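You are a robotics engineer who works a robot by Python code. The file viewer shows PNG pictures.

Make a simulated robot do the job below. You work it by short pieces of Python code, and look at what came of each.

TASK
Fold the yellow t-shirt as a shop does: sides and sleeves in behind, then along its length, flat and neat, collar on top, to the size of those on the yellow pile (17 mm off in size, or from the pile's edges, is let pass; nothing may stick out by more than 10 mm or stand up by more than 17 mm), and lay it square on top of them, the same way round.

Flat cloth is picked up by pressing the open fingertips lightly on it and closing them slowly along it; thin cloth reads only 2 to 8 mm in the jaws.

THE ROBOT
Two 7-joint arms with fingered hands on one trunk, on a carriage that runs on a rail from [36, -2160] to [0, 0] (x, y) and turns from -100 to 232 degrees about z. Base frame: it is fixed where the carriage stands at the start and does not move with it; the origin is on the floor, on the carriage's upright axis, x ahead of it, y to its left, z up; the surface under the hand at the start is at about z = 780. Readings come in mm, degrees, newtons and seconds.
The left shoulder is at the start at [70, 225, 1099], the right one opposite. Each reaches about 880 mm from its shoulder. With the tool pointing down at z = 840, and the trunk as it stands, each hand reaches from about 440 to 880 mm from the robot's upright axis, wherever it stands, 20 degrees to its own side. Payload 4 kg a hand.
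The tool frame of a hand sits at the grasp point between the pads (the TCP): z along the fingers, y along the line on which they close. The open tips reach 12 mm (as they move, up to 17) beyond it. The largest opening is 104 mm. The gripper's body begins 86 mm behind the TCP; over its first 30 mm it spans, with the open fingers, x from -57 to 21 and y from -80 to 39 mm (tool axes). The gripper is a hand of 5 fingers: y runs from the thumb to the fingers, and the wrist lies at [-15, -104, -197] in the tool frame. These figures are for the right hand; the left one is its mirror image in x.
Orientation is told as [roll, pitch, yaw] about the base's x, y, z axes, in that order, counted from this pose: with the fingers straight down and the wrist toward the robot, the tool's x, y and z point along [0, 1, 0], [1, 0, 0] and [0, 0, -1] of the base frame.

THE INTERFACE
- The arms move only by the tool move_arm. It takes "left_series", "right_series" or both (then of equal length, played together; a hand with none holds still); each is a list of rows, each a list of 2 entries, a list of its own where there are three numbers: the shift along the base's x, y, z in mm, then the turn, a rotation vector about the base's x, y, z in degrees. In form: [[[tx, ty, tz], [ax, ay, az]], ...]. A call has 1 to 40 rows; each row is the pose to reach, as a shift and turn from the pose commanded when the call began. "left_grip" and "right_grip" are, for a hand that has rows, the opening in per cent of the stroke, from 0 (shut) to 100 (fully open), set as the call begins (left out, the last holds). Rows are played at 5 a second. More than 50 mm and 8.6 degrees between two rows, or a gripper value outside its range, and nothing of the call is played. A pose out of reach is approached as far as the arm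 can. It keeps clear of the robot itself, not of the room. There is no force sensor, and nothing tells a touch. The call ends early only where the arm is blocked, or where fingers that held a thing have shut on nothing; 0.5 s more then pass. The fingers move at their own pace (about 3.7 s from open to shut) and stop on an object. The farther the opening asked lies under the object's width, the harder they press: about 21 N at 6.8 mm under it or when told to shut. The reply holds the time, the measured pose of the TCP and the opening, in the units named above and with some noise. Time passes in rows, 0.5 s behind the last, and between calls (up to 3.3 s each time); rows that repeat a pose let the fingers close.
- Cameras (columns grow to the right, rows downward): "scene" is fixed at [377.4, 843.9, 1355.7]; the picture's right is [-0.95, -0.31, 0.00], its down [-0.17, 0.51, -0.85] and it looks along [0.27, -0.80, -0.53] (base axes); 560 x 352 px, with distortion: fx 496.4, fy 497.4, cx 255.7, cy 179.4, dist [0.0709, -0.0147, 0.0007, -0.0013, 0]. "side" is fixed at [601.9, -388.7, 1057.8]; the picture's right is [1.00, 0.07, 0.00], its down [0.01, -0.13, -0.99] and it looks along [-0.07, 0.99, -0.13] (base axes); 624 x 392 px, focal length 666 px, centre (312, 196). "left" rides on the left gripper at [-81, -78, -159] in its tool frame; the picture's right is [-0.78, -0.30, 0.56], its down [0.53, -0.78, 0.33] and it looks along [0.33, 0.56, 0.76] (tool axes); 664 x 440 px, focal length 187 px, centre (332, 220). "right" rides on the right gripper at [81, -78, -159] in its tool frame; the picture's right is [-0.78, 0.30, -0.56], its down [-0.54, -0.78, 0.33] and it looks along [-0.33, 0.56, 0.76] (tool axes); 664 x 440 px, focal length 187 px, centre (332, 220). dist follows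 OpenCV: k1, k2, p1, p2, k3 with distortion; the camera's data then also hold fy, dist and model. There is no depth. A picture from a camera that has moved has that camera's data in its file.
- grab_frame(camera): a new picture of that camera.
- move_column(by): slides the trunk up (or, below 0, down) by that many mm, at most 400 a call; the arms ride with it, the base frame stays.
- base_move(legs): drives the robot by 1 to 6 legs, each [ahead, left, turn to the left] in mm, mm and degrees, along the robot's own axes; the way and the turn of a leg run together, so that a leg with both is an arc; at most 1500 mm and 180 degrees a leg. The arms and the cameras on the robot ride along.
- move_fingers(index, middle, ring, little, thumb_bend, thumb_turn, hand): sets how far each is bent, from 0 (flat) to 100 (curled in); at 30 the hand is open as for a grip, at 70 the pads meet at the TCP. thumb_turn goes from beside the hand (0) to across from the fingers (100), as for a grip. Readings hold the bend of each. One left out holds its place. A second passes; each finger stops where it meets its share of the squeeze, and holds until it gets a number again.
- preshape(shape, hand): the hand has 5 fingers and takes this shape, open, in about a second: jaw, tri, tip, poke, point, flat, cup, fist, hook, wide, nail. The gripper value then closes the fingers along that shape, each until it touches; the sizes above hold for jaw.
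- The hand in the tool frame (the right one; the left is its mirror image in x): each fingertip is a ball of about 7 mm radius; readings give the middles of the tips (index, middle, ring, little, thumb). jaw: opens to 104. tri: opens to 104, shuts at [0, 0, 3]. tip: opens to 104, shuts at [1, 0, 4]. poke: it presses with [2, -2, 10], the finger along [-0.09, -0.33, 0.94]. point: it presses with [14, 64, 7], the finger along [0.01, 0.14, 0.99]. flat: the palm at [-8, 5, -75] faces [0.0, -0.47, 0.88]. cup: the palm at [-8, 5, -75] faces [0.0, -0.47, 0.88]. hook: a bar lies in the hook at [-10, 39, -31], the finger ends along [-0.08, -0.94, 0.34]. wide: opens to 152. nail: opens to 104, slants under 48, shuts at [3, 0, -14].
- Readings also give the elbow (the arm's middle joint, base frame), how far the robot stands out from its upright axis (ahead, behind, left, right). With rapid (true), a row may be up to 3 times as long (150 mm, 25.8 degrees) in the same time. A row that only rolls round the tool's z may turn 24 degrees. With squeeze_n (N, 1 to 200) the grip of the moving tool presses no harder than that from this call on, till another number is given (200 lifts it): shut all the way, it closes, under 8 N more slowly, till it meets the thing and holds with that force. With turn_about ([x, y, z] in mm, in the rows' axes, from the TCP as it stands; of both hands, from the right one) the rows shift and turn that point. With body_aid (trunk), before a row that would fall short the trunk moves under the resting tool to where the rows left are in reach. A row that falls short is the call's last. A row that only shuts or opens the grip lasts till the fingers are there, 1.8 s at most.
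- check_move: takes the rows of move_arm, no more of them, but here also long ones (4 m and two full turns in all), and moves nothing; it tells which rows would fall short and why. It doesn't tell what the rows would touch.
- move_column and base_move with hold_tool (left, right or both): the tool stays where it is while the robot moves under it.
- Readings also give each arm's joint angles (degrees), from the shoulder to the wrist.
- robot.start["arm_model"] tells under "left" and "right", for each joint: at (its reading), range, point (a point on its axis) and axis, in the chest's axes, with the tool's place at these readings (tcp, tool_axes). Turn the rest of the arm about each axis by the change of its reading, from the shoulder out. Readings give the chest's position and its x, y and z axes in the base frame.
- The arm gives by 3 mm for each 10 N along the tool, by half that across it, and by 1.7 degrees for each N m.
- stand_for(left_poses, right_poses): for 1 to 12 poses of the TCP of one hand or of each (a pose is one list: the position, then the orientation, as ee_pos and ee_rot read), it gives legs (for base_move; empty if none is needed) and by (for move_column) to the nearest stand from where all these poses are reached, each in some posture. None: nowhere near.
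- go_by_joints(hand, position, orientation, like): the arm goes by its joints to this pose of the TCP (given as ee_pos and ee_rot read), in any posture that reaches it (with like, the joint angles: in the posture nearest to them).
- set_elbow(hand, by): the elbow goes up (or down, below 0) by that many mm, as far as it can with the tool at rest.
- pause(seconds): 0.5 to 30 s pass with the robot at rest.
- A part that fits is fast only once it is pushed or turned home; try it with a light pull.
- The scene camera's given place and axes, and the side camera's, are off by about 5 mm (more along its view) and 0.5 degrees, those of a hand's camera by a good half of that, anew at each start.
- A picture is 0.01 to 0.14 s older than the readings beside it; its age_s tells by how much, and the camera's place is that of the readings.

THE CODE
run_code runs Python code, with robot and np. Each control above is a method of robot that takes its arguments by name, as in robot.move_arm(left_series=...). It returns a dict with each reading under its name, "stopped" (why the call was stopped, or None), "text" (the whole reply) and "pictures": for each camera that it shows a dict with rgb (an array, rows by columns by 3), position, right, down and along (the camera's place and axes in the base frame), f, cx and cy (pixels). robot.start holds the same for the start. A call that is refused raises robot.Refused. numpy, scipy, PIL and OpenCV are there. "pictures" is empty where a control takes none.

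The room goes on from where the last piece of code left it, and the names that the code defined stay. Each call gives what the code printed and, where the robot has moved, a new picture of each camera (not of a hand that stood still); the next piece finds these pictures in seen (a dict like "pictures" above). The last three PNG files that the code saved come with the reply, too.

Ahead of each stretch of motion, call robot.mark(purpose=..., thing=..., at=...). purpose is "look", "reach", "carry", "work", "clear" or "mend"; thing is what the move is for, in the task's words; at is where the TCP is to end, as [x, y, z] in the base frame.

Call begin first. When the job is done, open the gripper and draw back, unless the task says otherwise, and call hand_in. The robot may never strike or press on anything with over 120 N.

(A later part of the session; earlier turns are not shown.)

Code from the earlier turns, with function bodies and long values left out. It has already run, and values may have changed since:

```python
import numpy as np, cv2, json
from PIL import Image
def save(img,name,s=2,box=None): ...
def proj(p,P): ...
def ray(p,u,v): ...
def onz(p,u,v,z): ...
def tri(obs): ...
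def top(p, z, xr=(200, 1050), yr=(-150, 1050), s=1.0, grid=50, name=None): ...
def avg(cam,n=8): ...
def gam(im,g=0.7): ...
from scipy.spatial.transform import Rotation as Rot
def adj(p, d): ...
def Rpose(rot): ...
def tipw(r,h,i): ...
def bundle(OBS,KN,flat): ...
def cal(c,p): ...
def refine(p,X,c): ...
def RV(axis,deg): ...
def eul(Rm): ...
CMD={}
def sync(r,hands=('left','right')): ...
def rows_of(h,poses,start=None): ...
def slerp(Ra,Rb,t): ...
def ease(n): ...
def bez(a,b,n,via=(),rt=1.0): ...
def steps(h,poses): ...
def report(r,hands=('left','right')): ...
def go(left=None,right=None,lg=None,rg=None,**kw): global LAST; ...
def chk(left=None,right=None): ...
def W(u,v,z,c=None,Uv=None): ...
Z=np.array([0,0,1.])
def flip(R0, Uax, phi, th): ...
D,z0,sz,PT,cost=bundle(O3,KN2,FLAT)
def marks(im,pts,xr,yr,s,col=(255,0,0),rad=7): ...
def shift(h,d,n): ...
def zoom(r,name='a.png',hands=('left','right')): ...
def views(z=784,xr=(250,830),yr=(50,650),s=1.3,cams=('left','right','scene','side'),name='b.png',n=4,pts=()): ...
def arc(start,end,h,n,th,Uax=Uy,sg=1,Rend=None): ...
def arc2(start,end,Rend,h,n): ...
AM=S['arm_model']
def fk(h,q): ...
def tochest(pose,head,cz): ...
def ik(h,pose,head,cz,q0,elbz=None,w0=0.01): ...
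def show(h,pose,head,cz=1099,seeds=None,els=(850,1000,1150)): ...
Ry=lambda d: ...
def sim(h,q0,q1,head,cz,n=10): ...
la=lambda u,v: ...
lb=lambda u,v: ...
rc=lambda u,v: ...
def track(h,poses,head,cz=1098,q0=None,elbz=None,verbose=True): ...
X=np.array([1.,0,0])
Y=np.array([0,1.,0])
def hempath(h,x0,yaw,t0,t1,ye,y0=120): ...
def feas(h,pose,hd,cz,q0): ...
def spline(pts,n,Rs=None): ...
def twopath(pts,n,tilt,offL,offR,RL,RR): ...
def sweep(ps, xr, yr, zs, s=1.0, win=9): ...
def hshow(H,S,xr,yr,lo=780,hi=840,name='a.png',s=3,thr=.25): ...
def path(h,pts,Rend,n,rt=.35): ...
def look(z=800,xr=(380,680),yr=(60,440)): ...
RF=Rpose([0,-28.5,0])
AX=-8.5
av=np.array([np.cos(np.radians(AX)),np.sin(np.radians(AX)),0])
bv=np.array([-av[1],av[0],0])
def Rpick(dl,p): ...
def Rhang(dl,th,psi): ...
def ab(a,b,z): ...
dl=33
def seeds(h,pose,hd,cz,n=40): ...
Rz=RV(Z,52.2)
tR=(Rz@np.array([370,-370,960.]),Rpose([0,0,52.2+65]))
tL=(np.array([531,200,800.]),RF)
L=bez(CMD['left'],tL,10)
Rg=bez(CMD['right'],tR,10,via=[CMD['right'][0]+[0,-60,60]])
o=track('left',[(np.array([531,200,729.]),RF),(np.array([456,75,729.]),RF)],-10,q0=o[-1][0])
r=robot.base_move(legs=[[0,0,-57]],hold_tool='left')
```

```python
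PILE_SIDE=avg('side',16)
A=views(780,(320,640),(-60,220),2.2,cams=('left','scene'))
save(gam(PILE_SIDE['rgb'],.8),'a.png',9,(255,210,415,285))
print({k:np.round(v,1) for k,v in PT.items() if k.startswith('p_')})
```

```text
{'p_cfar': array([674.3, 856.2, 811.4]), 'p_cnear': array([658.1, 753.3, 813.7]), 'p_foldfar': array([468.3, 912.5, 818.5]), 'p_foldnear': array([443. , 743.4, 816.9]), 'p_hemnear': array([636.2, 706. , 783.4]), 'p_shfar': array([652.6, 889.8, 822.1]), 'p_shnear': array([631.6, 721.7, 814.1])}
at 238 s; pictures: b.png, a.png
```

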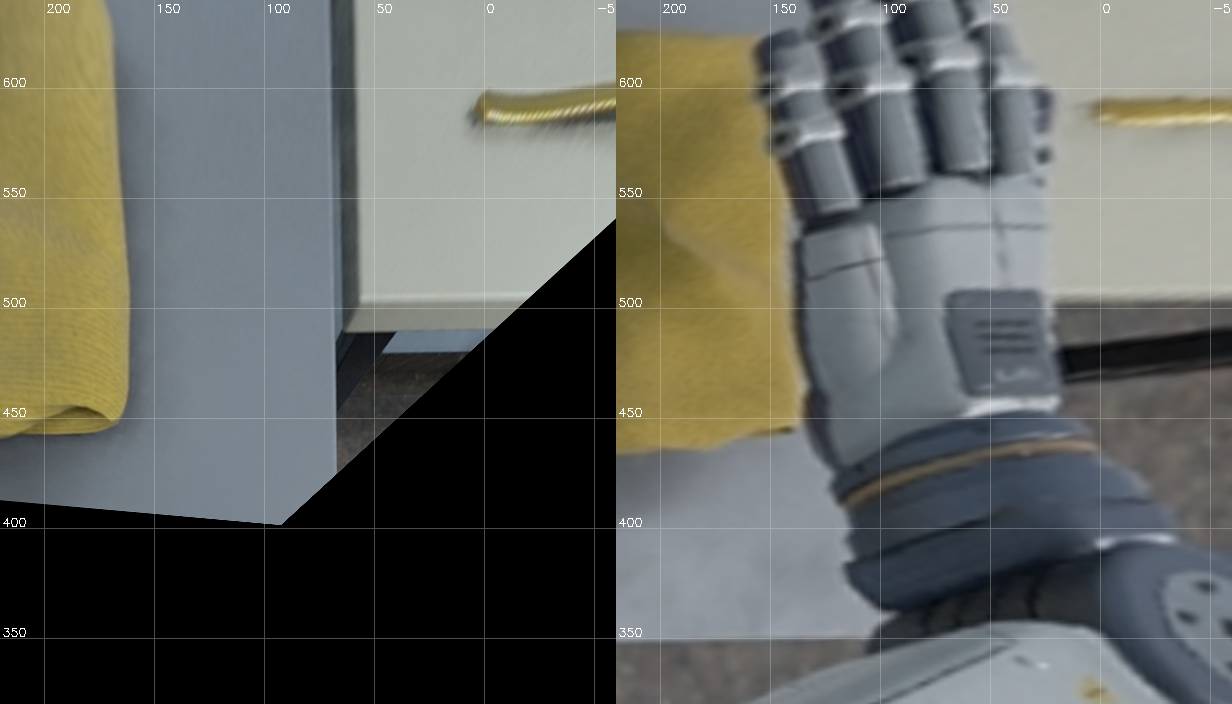

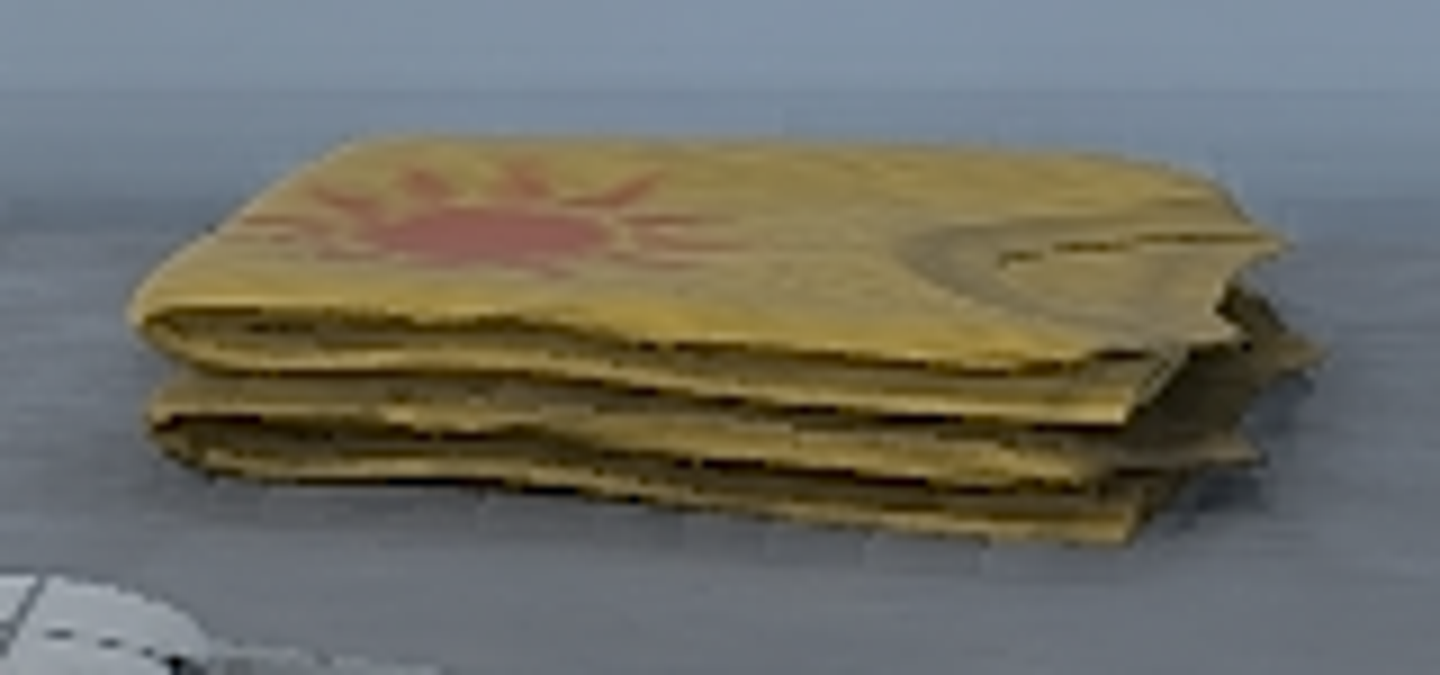

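```python
robot.mark(purpose='carry',thing='folded yellow t-shirt (slide its fold edge over the table edge)',at=[461,85,730])
p0=np.array([531,208,729.5])
L=bez(CMD['left'],(p0,RF),6,via=[p0+Z*30])
L+=bez(L[-1],(p0+np.array([-25,-44,0]),RF),6)
c_=chk(L)
if 'every row is in reach' in c_['text']: r=go(L)
A35=views(797,(330,680),(0,420),1.8,cams=('scene','side'))
save(gam(A35['scene']['rgb'],.8)[160:352,190:450],'a.png',4)
```

```text
every row is in reach
left fingertips at the last pose, as now bent (base frame): [[578.0, 152.0, 797.0], [590.0, 175.0, 798.0], [581.0, 197.0, 797.0], [555.0, 219.0, 798.0], [533.0, 124.0, 798.0]]
["left joints allow a turn about the tool's z of: [90.0, -110.0]"]
t 240.9 stopped None chest z 1097.3
left [506.6 164.6 731.2] [-0.3, -28.8, 0.2] err [0.6 0.6 1.7] [-0.3 -0.3  0.1] open 0.0 bend [0.0, 0.0, 0.0, 0.0, 70.0, 0.0]
   tips [[578.9, 153.0, 797.7], [589.9, 175.9, 799.9], [580.9, 197.7, 799.3], [534.1, 123.9, 800.4]] joints [40.4, 56.4, -86.0, 125.4, -23.0, -73.9, 98.2] elbow [244.0, 479.0, 942.0]
at 241 s; pictures: scene, left, side, b.png, a.png
```

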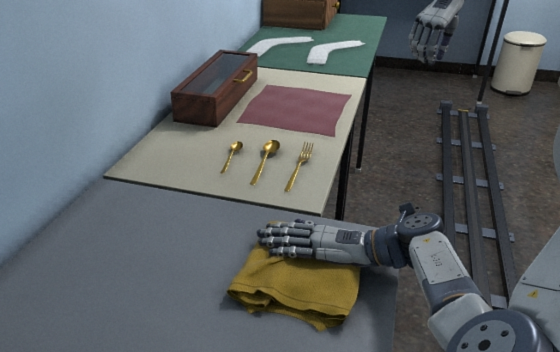

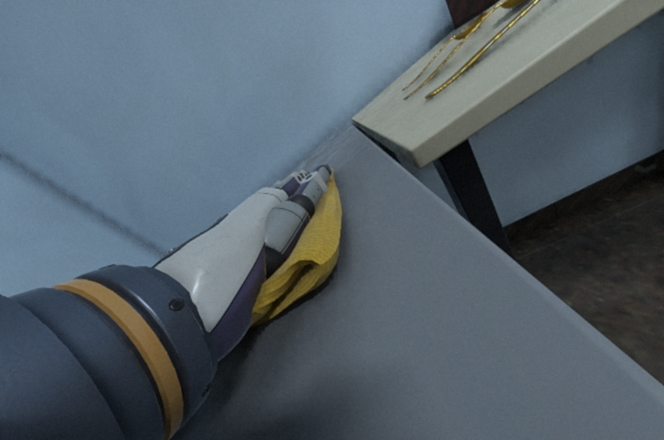

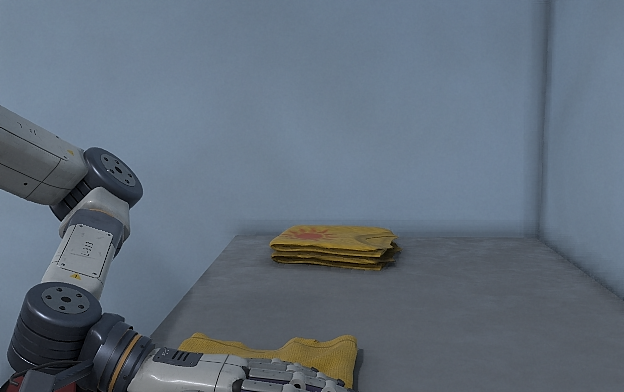

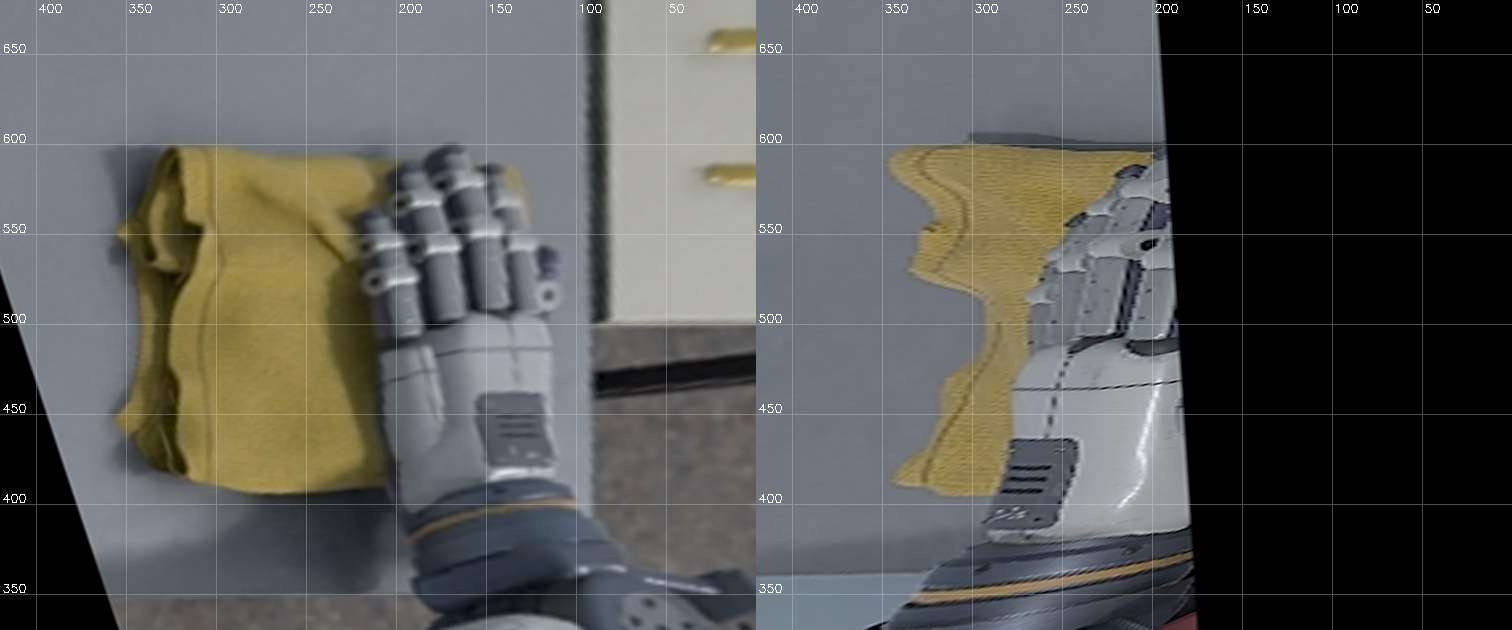

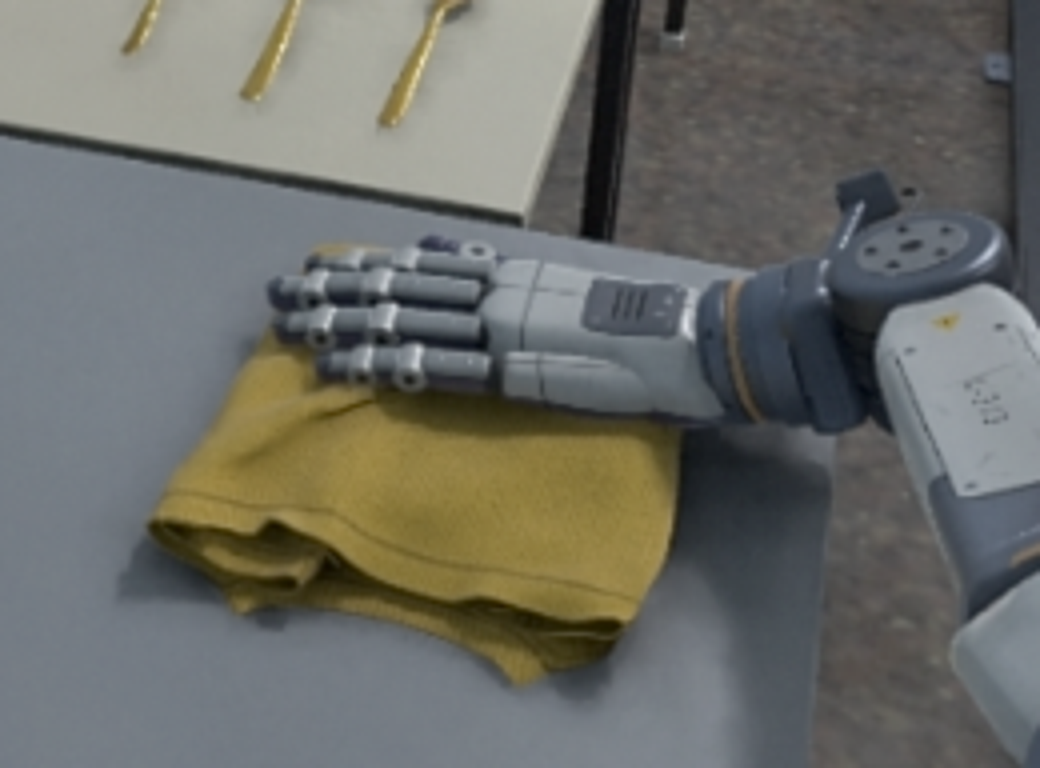

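```python
p1=CMD['left'][0]+np.array([-46,-81,0])
L=bez(CMD['left'],(p1,RF),9)
L+=bez(L[-1],(p1+np.array([0,-5,135]),RF),7)
c_=chk(L)
if 'every row is in reach' in c_['text']: r=go(L)
A36=views(792,(320,620),(-20,300),2.2,cams=('left','scene'))
save(gam(A36['left']['rgb'],.7)[160:440,200:520],'a.png',3.5)
```

```text
every row is in reach
left fingertips at the last pose, as now bent (base frame): [[533.0, 66.0, 931.0], [544.0, 89.0, 933.0], [534.0, 111.0, 932.0], [510.0, 133.0, 935.0], [488.0, 37.0, 933.0]]
["left joints allow a turn about the tool's z of: [10.0, -60.0]"]
t 244.9 stopped None chest z 1097.4
left [460.4  78.3 864.2] [-0.1, -28.7, 0.0] err [ 0.4  0.3 -0.3] [-0.1 -0.2 -0. ] open 96.0 bend [1.0, 0.0, 0.0, 0.0, 32.0, 0.0]
   tips [[532.9, 66.4, 932.8], [543.8, 89.2, 932.8], [534.9, 111.0, 932.3], [488.0, 37.4, 933.2]] joints [48.6, 40.1, -78.4, 142.7, -10.4, -104.6, 81.0] elbow [311.0, 405.0, 920.0]
at 245 s; pictures: scene, left, side, b.png, a.png
```

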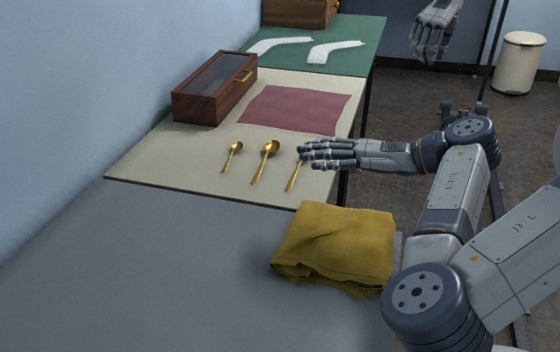

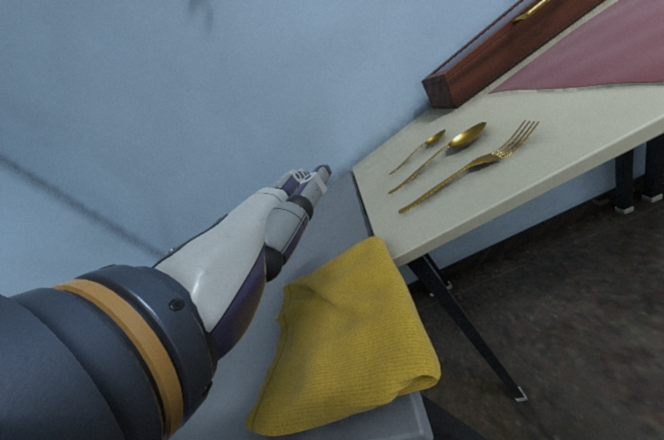

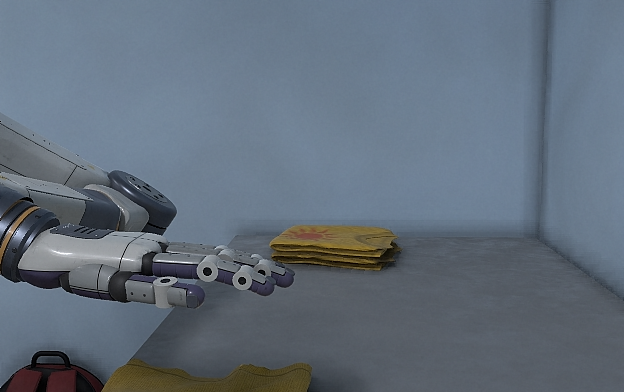

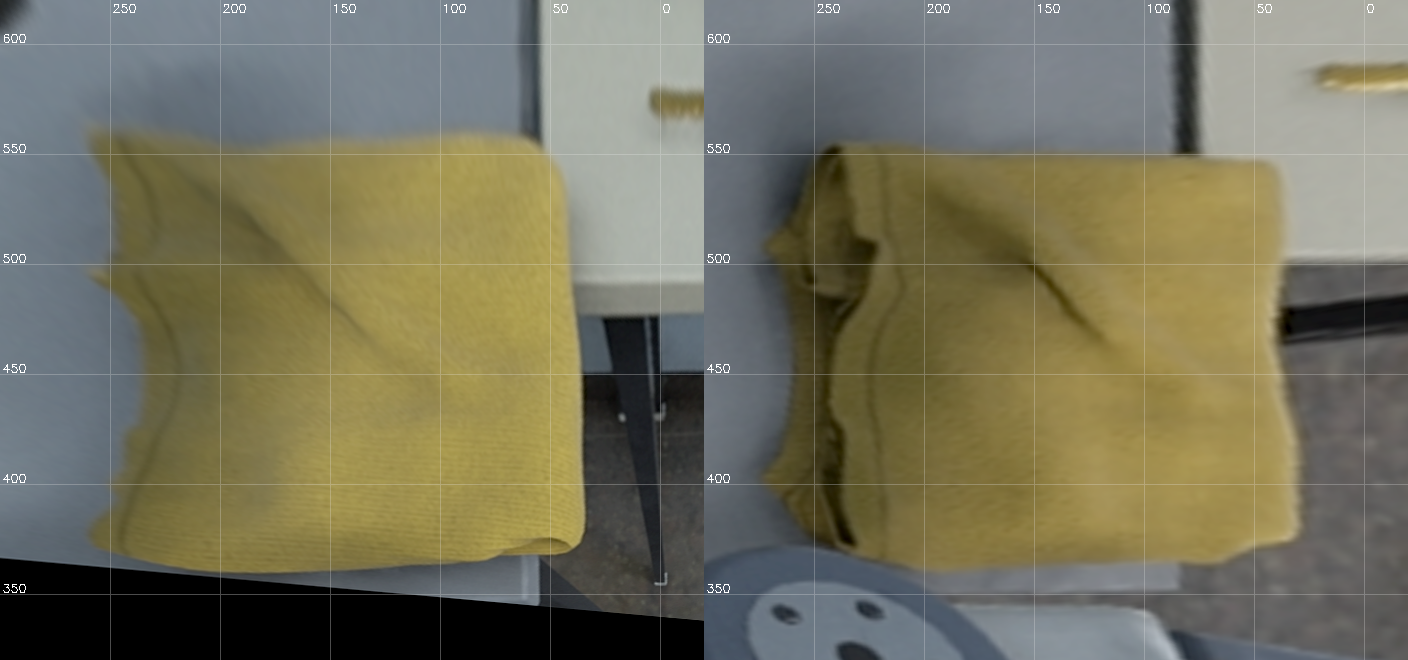

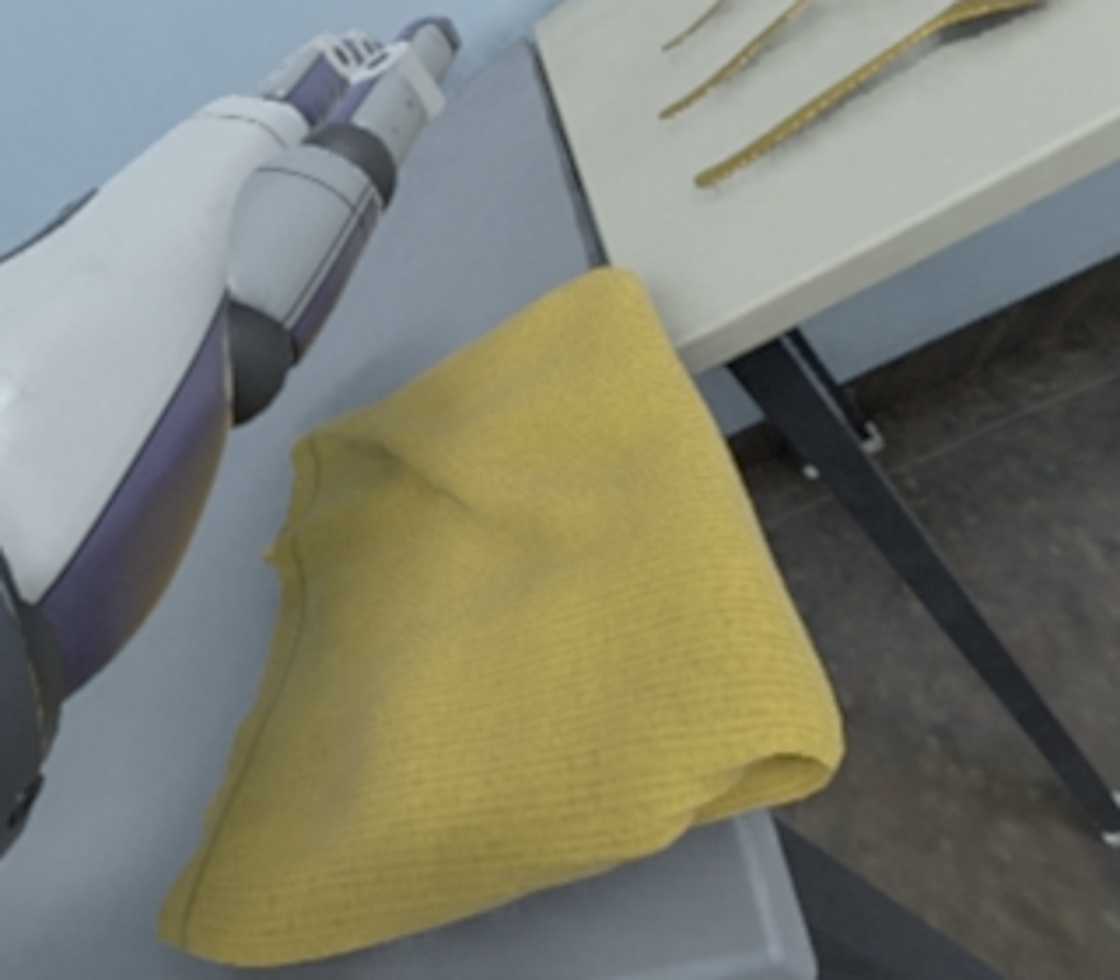

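```python
DL=24; RP=Rpick(DL,45); PP=np.array([455,62,796.])
pre=(PP+np.array([-16,-48,4]),RP)
print('angle',np.degrees(Rot.from_matrix(RP@CMD['left'][1].T).magnitude()))
L=bez(CMD['left'],pre,22,via=[np.array([470,40,900.]),np.array([440,-10,880.])],rt=0.9)
print(steps('left',L))
o=track('left',L[1::2]+[(PP,RP)],-5)
c_=chk(L+[(PP,RP)])
```

```text
angle 128.25192787568875
(np.float64(8.3), np.float64(8.1))
0 [461  71 870] hd -5 [  52   41  -77  143   -2 -102   75] err 0.0 marg 1 3 el [322 406 935]
1 [462  62 876] hd -5 [ 56  41 -75 142   9 -98  67] err 0.0 marg 2 3 el [334 406 953]
2 [461  51 880] hd -5 [ 61  40 -73 139  22 -95  56] err 0.0 marg 4 3 el [348 401 972]
3 [459  39 881] hd -5 [ 66  38 -73 135  35 -93  44] err 0.0 marg 8 3 el [363 389 990]
4 [456  28 879] hd -5 [ 70  34 -73 130  47 -92  30] err 0.0 marg 14 3 el [ 379  370 1003]
5 [451  18 871] hd -5 [ 73  30 -74 123  57 -93  16] err 0.0 marg 20 3 el [ 393  346 1013]
6 [447  11 860] hd -5 [ 74  25 -77 117  64 -95   3] err 0.0 marg 19 5 el [ 404  319 1017]
7 [443   8 845] hd -5 [ 75  21 -80 111  69 -98  -8] err 0.0 marg 16 5 el [ 412  293 1018]
8 [441   8 829] hd -5 [  75   17  -83  105   73 -101  -19] err 0.0 marg 14 5 el [ 416  271 1017]
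9 [439  11 813] hd -5 [  75   16  -85  104   73 -101  -23] err 0.0 marg 14 5 el [ 415  265 1011]
10 [439  14 800] hd -5 [  73   17  -86  104   71 -100  -23] err 0.0 marg 15 5 el [ 413  268 1005]
11 [455  62 796] hd -5 [ 73  25 -86 107  71 -98 -28] err 0.0 marg 16 5 el [ 404  314 1008]
every row is in reach
left fingertips at the last pose, as now bent (base frame): [[409.0, -11.0, 746.0], [429.0, -24.0, 735.0], [450.0, -30.0, 744.0], [474.0, -31.0, 768.0], [388.0, 12.0, 789.0]]
at 245 s; pictures: scene, side
```

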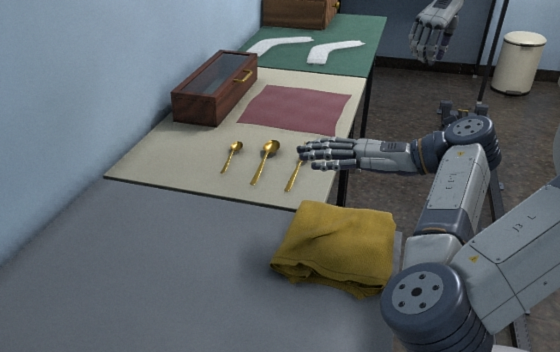

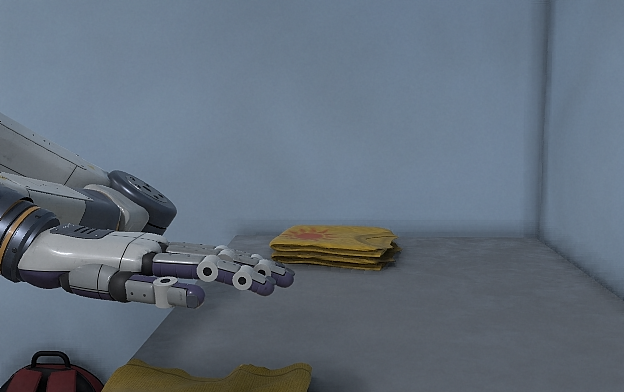

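```python
robot.mark(purpose='reach',thing='fold edge of the folded yellow t-shirt',at=PP.tolist())
r=robot.preshape(shape='jaw',hand='left'); LAST=r
r=go(L,lg=55)
A37={c:avg(c,4) for c in('scene','left','right','side')}
save(gam(A37['left']['rgb'],.7)[60:400,160:560],'a.png',3)
save(gam(A37['scene']['rgb'],.8)[120:320,230:450],'b.png',4.5)
```

```text
["left joints allow a turn about the tool's z of: [110.0, -130.0]"]
t 250.8 stopped None chest z 1098.3
left [439.5  13.9 800.2] [-0.1, 45.0, -114.1] err [ 0.5 -0.1  0.2] [ 0.   0.1 -0. ] open 57.4 bend [48.0, 48.0, 48.0, 48.0, 48.0, 100.0]
   tips [[425.0, -3.0, 772.6], [440.2, -11.0, 772.0], [454.4, -21.4, 775.0], [451.4, 40.5, 824.7]] joints [74.9, 16.2, -88.0, 103.2, 72.3, -98.5, -23.1] elbow [414.0, 268.0, 1012.0]
at 251 s; pictures: scene, left, side, a.png, b.png
```

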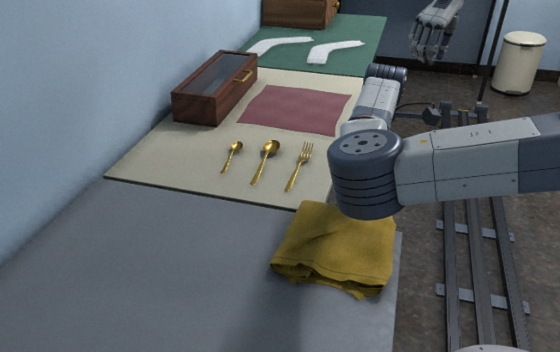

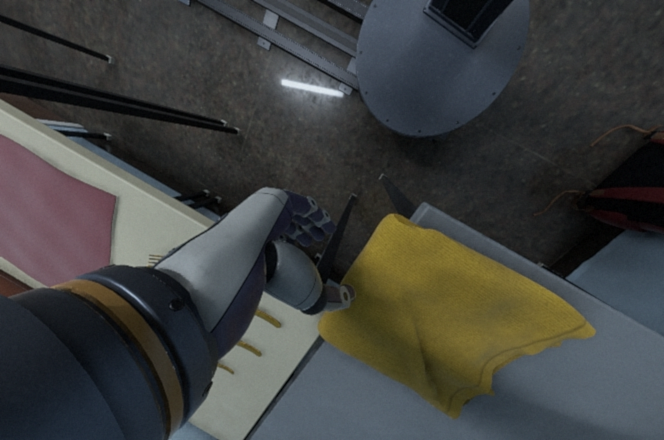

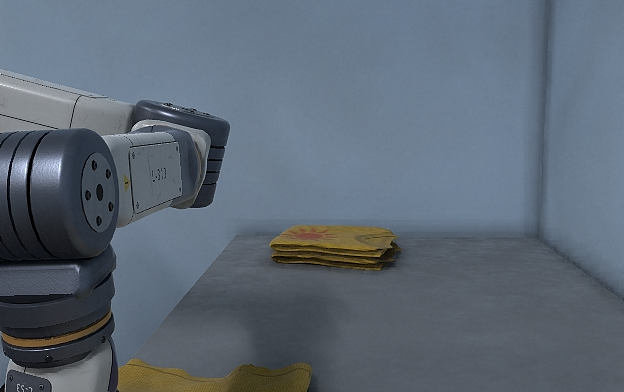

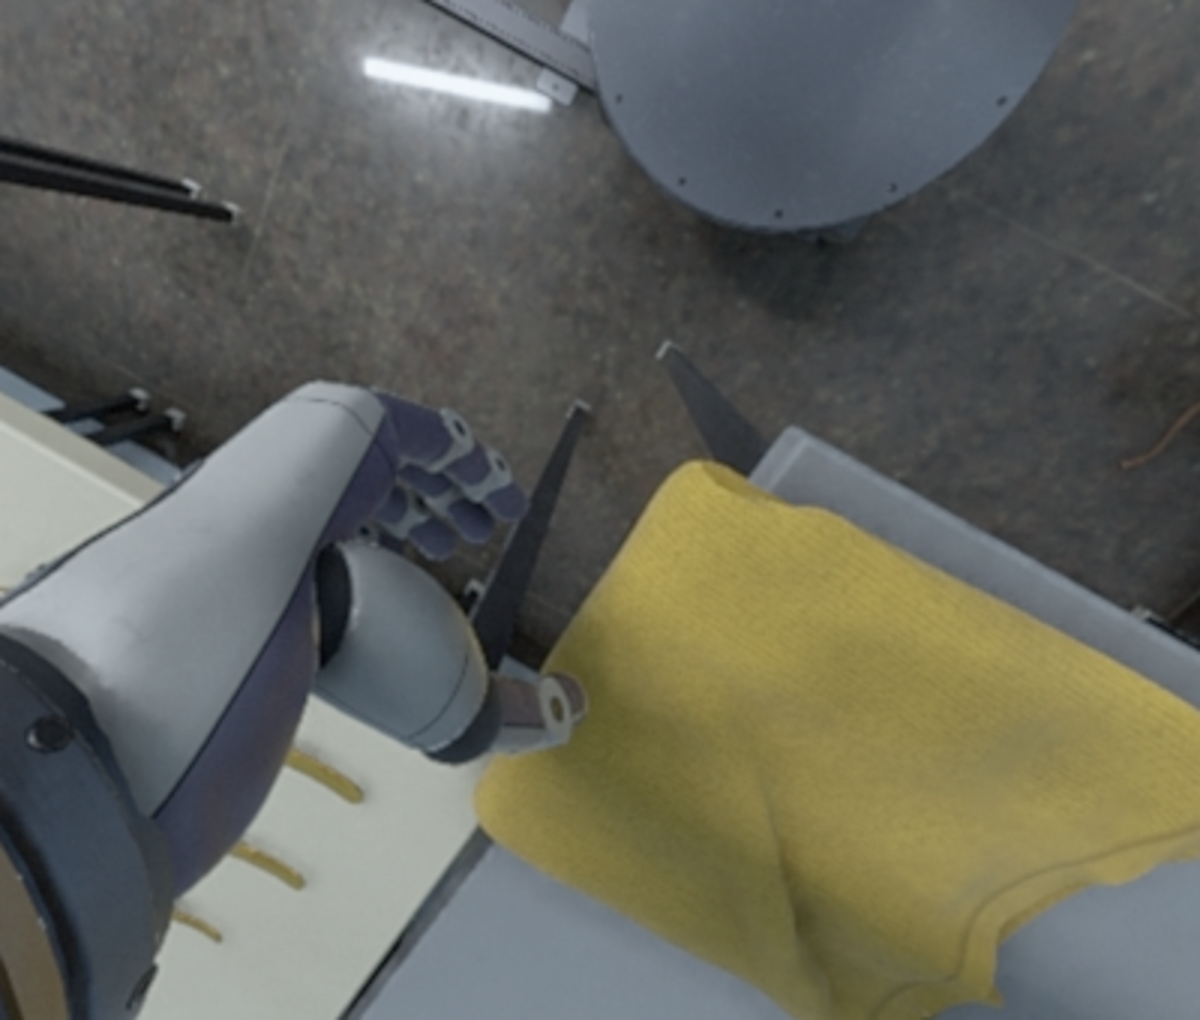

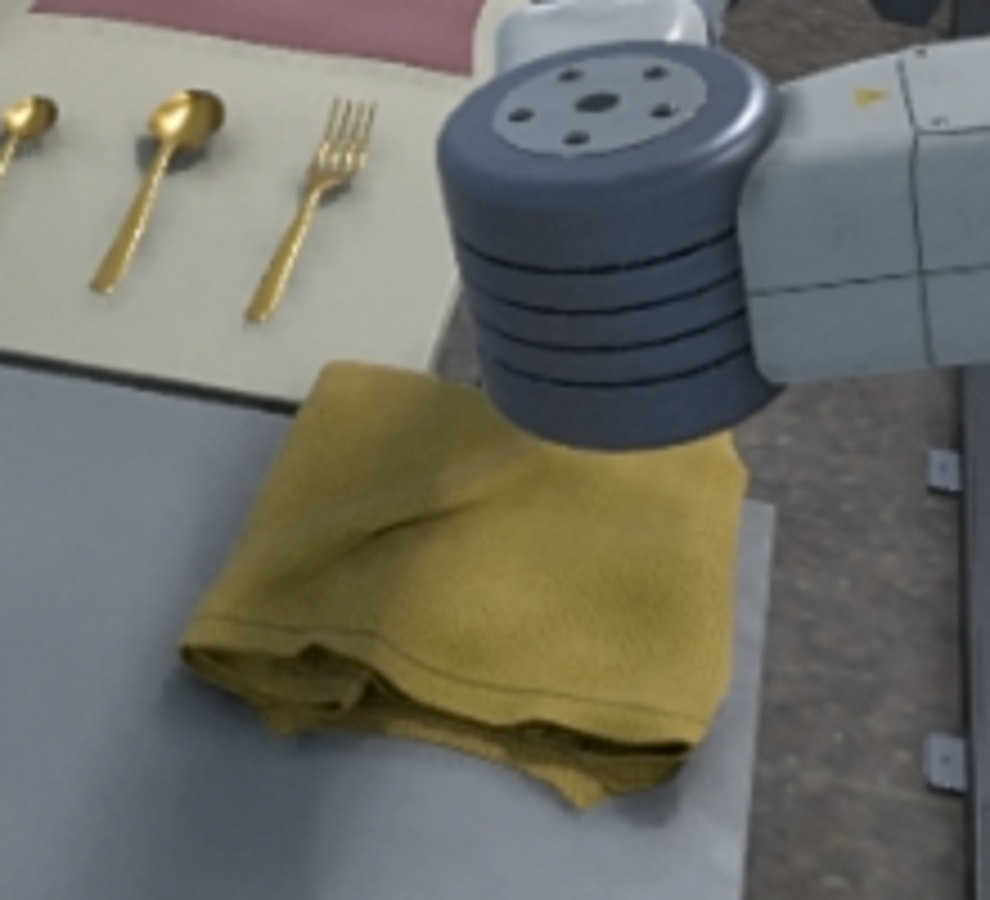

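```python
Image.fromarray(gam(top(cal('left',A37['left']),792,(320,620),(-40,300),2.4),.75)).save('b.png')
L=bez(CMD['left'],(PP,RP),5)
r=go(L)
A38={c:avg(c,4) for c in('left','right')}
save(gam(A38['left']['rgb'],.7)[140:360,240:500],'a.png',4)
save(gam(A38['right']['rgb'],.7)[0:150,240:420],'c.png',6)
```

```text
["left joints allow a turn about the tool's z of: [140.0, -160.0]"]
t 252.2 stopped None chest z 1098.3
left [455.   62.3 795.6] [-0.1, 45.0, -114.1] err [ 0.   0.3 -0.4] [ 0.   0.1 -0. ] open 57.4 bend [48.0, 48.0, 48.0, 48.0, 48.0, 100.0]
   tips [[440.5, 45.4, 768.0], [455.7, 37.4, 767.4], [469.9, 27.0, 770.4], [466.9, 88.9, 820.1]] joints [74.5, 24.2, -87.8, 106.4, 71.7, -97.1, -27.7] elbow [404.0, 314.0, 1014.0]
at 252 s; pictures: scene, left, side, b.png, a.png, c.png
```

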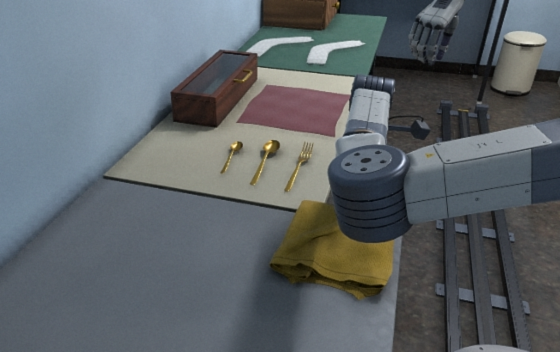

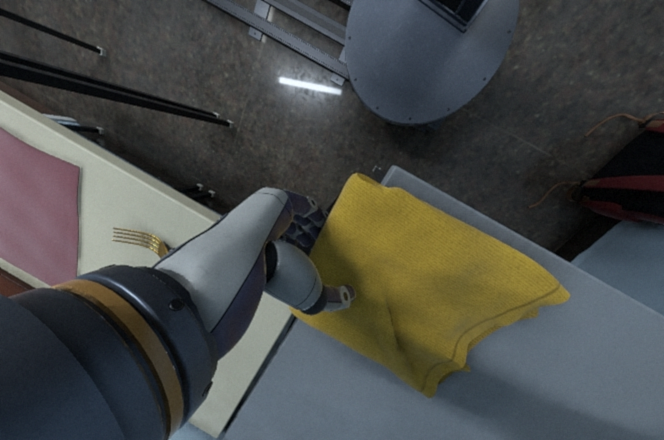

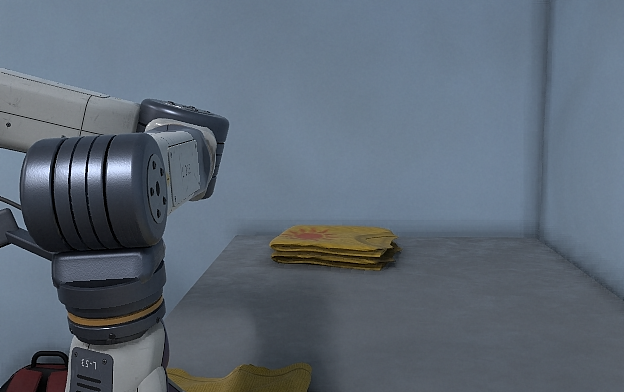

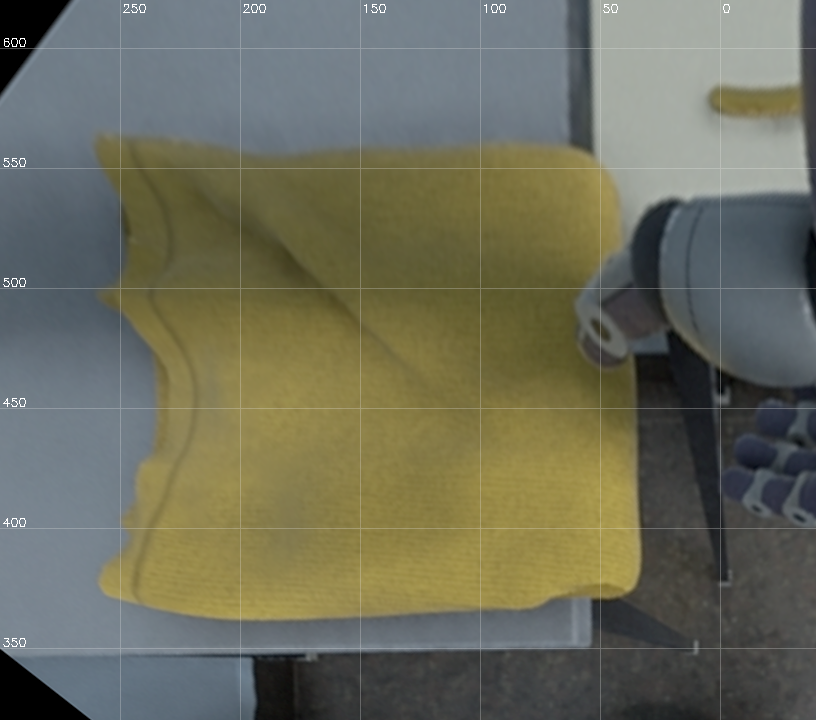

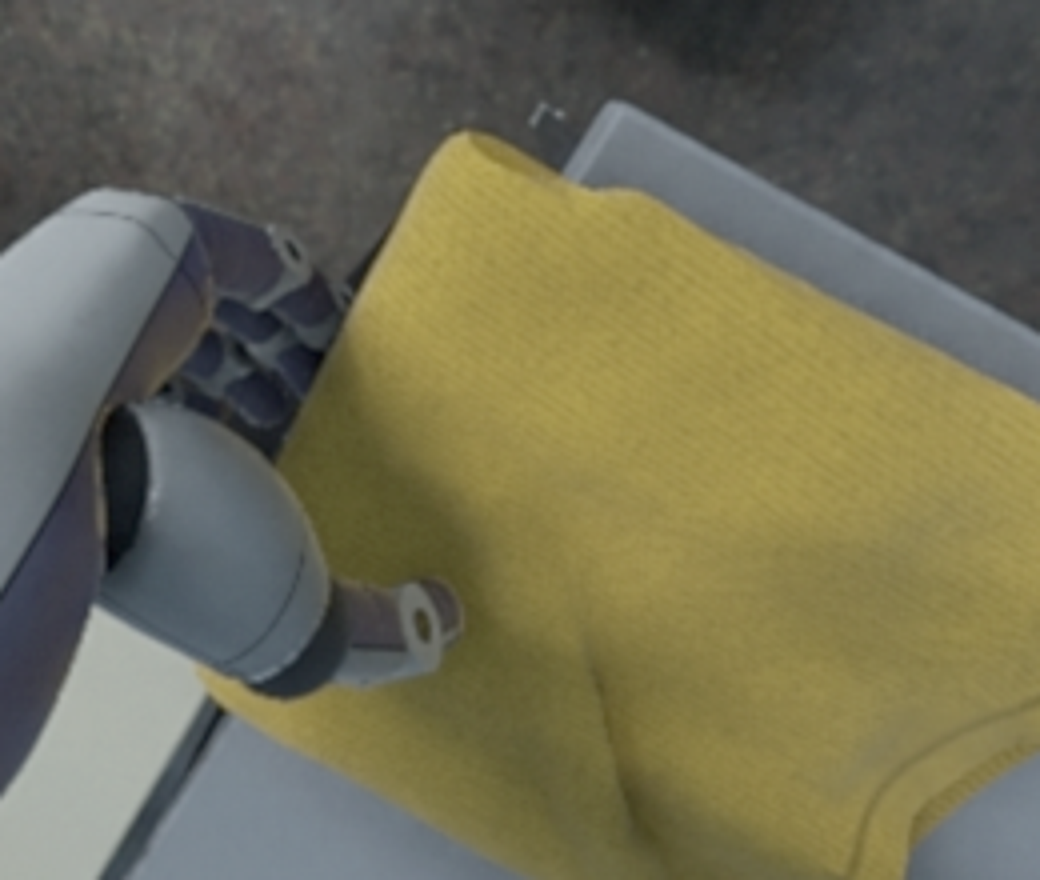

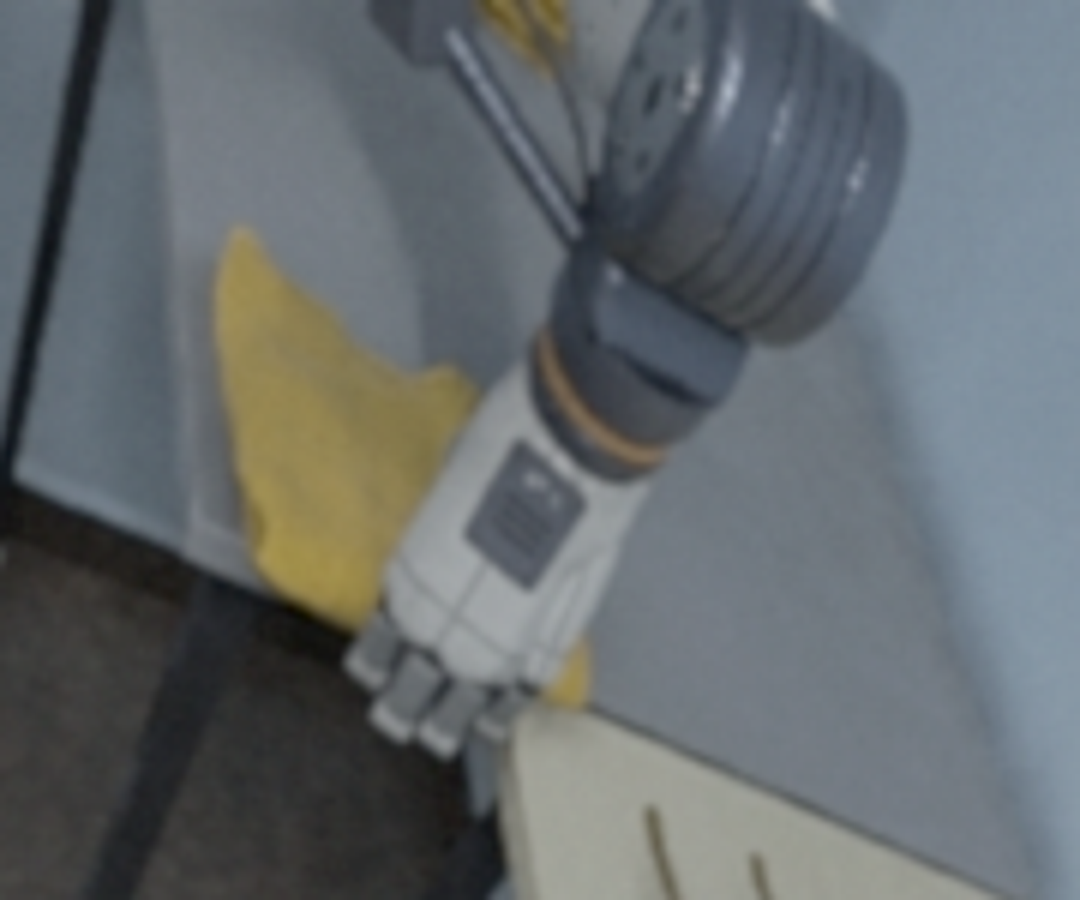

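```python
pts=[(456,65,796),(456.5,67,796),(456.5,67,796.5),(456.5,67,798),(456.5,66.5,800),(456,66,801.5),(456,65,803),(456,64,803),(456,64,803),(456,64,803),(456,64,803),(456,64,803),(456,64,803)]
r=go([(np.array(p,float),RP) for p in pts],lg=0)
A39={c:avg(c,4) for c in('left','right','scene')}
save(gam(A39['left']['rgb'],.7)[140:420,240:600],'a.png',3.5)
```

```text
["left joints allow a turn about the tool's z of: [140.0, -170.0]"]
t 255.0 stopped None chest z 1098.3
left [456.   64.6 802.7] [-0.1, 45.0, -114.1] err [ 0.   0.6 -0.3] [ 0.   0.1 -0. ] open 0.0 bend [68.0, 71.0, 72.0, 72.0, 70.0, 100.0]
   tips [[451.2, 67.9, 796.3], [468.4, 60.7, 797.8], [481.6, 53.0, 802.5], [460.6, 74.2, 806.5]] joints [75.1, 24.6, -87.2, 106.8, 72.4, -97.7, -27.8] elbow [404.0, 317.0, 1018.0]
at 257 s; pictures: scene, left, side, a.png
```

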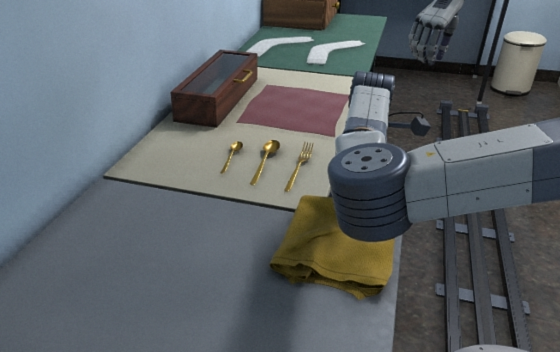

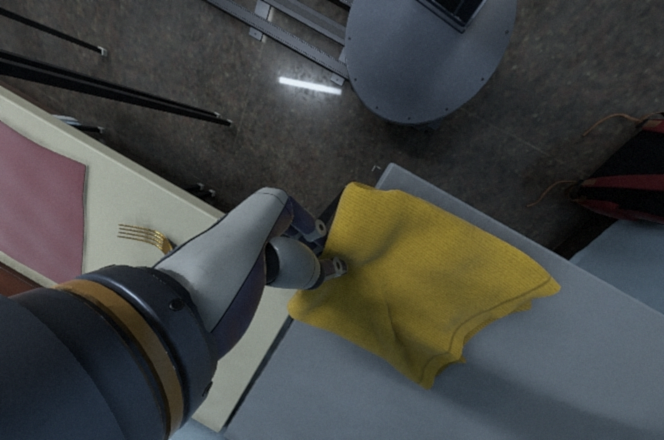

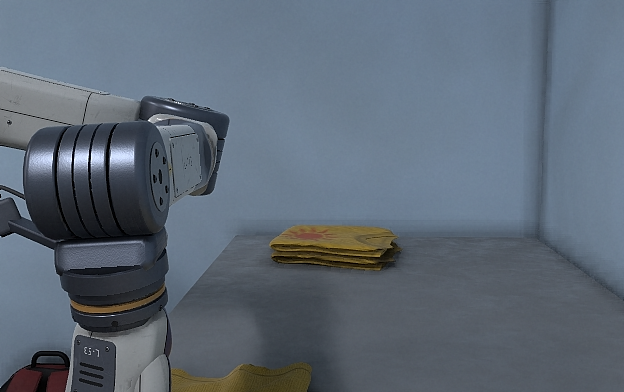

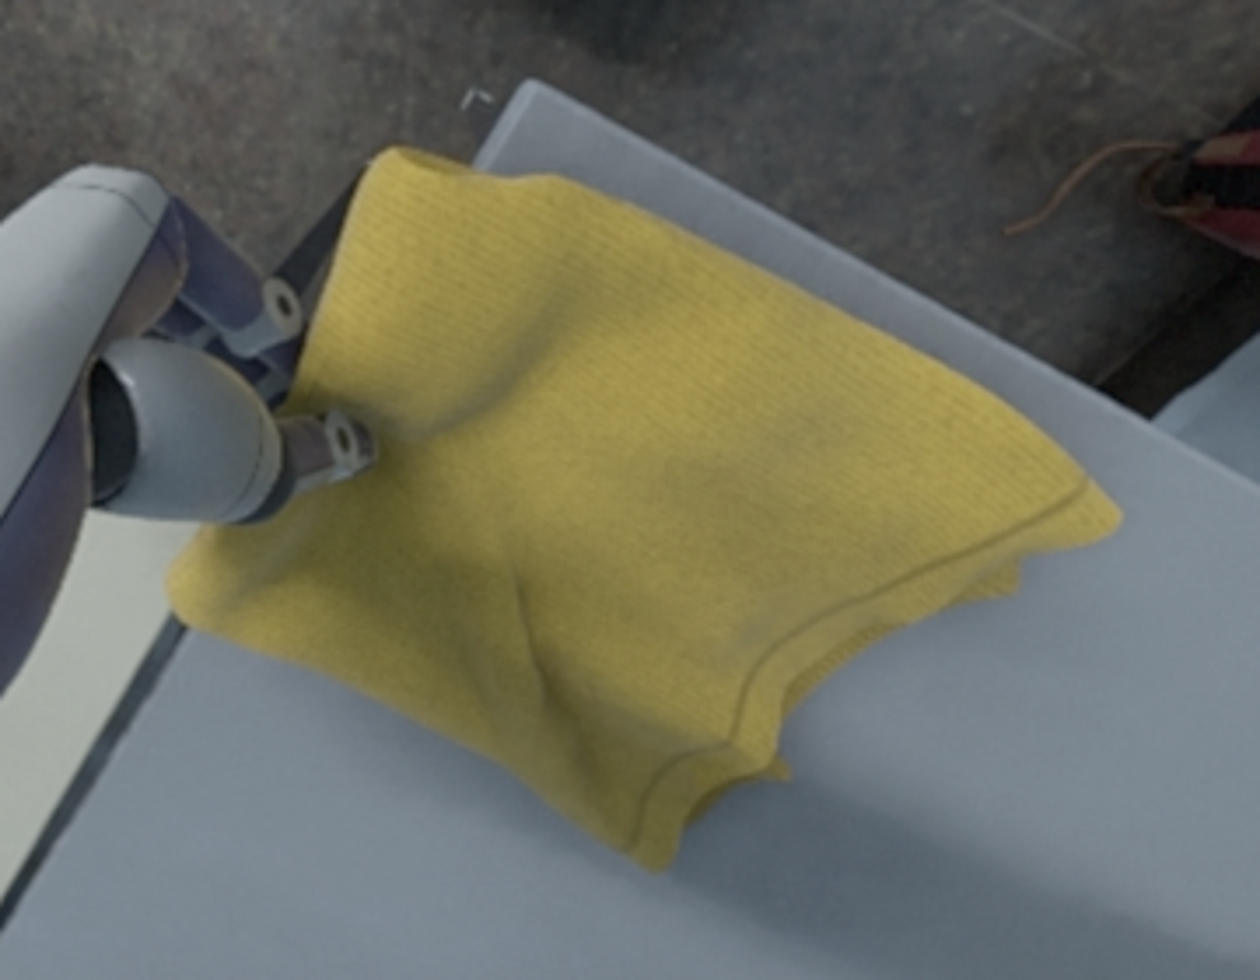

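```python
robot.mark(purpose='carry',thing='folded yellow t-shirt (onto the pile)',at=[468,826,838])
R1_=slerp(RP,Rhang(DL,0,0),0.55)
L=bez(CMD['left'],(np.array([456,92,905.]),R1_),9,via=[np.array([456,66,855.])])
r=go(L)
A40={c:avg(c,4) for c in('left','right','scene','side')}
save(gam(A40['left']['rgb'],.7)[140:440,200:600],'a.png',3)
save(gam(A40['right']['rgb'],.7)[0:150,240:420],'c.png',5)
```

```text
["left joints allow a turn about the tool's z of: [180.0, -90.0]"]
t 259.3 stopped None chest z 1097.6
left [455.8  92.3 905.2] [16.6, 21.3, -97.4] err [-0.2  0.3  0.2] [ 0.   0.1 -0. ] open 0.0 bend [68.0, 71.0, 72.0, 72.0, 70.0, 100.0]
   tips [[449.8, 91.4, 897.7], [468.0, 89.3, 903.5], [482.6, 86.9, 912.9], [456.7, 103.0, 905.8]] joints [76.9, 45.9, -70.0, 124.4, 80.2, -84.0, -24.8] elbow [351.0, 429.0, 1048.0]
at 260 s; pictures: scene, left, side, a.png, c.png
```

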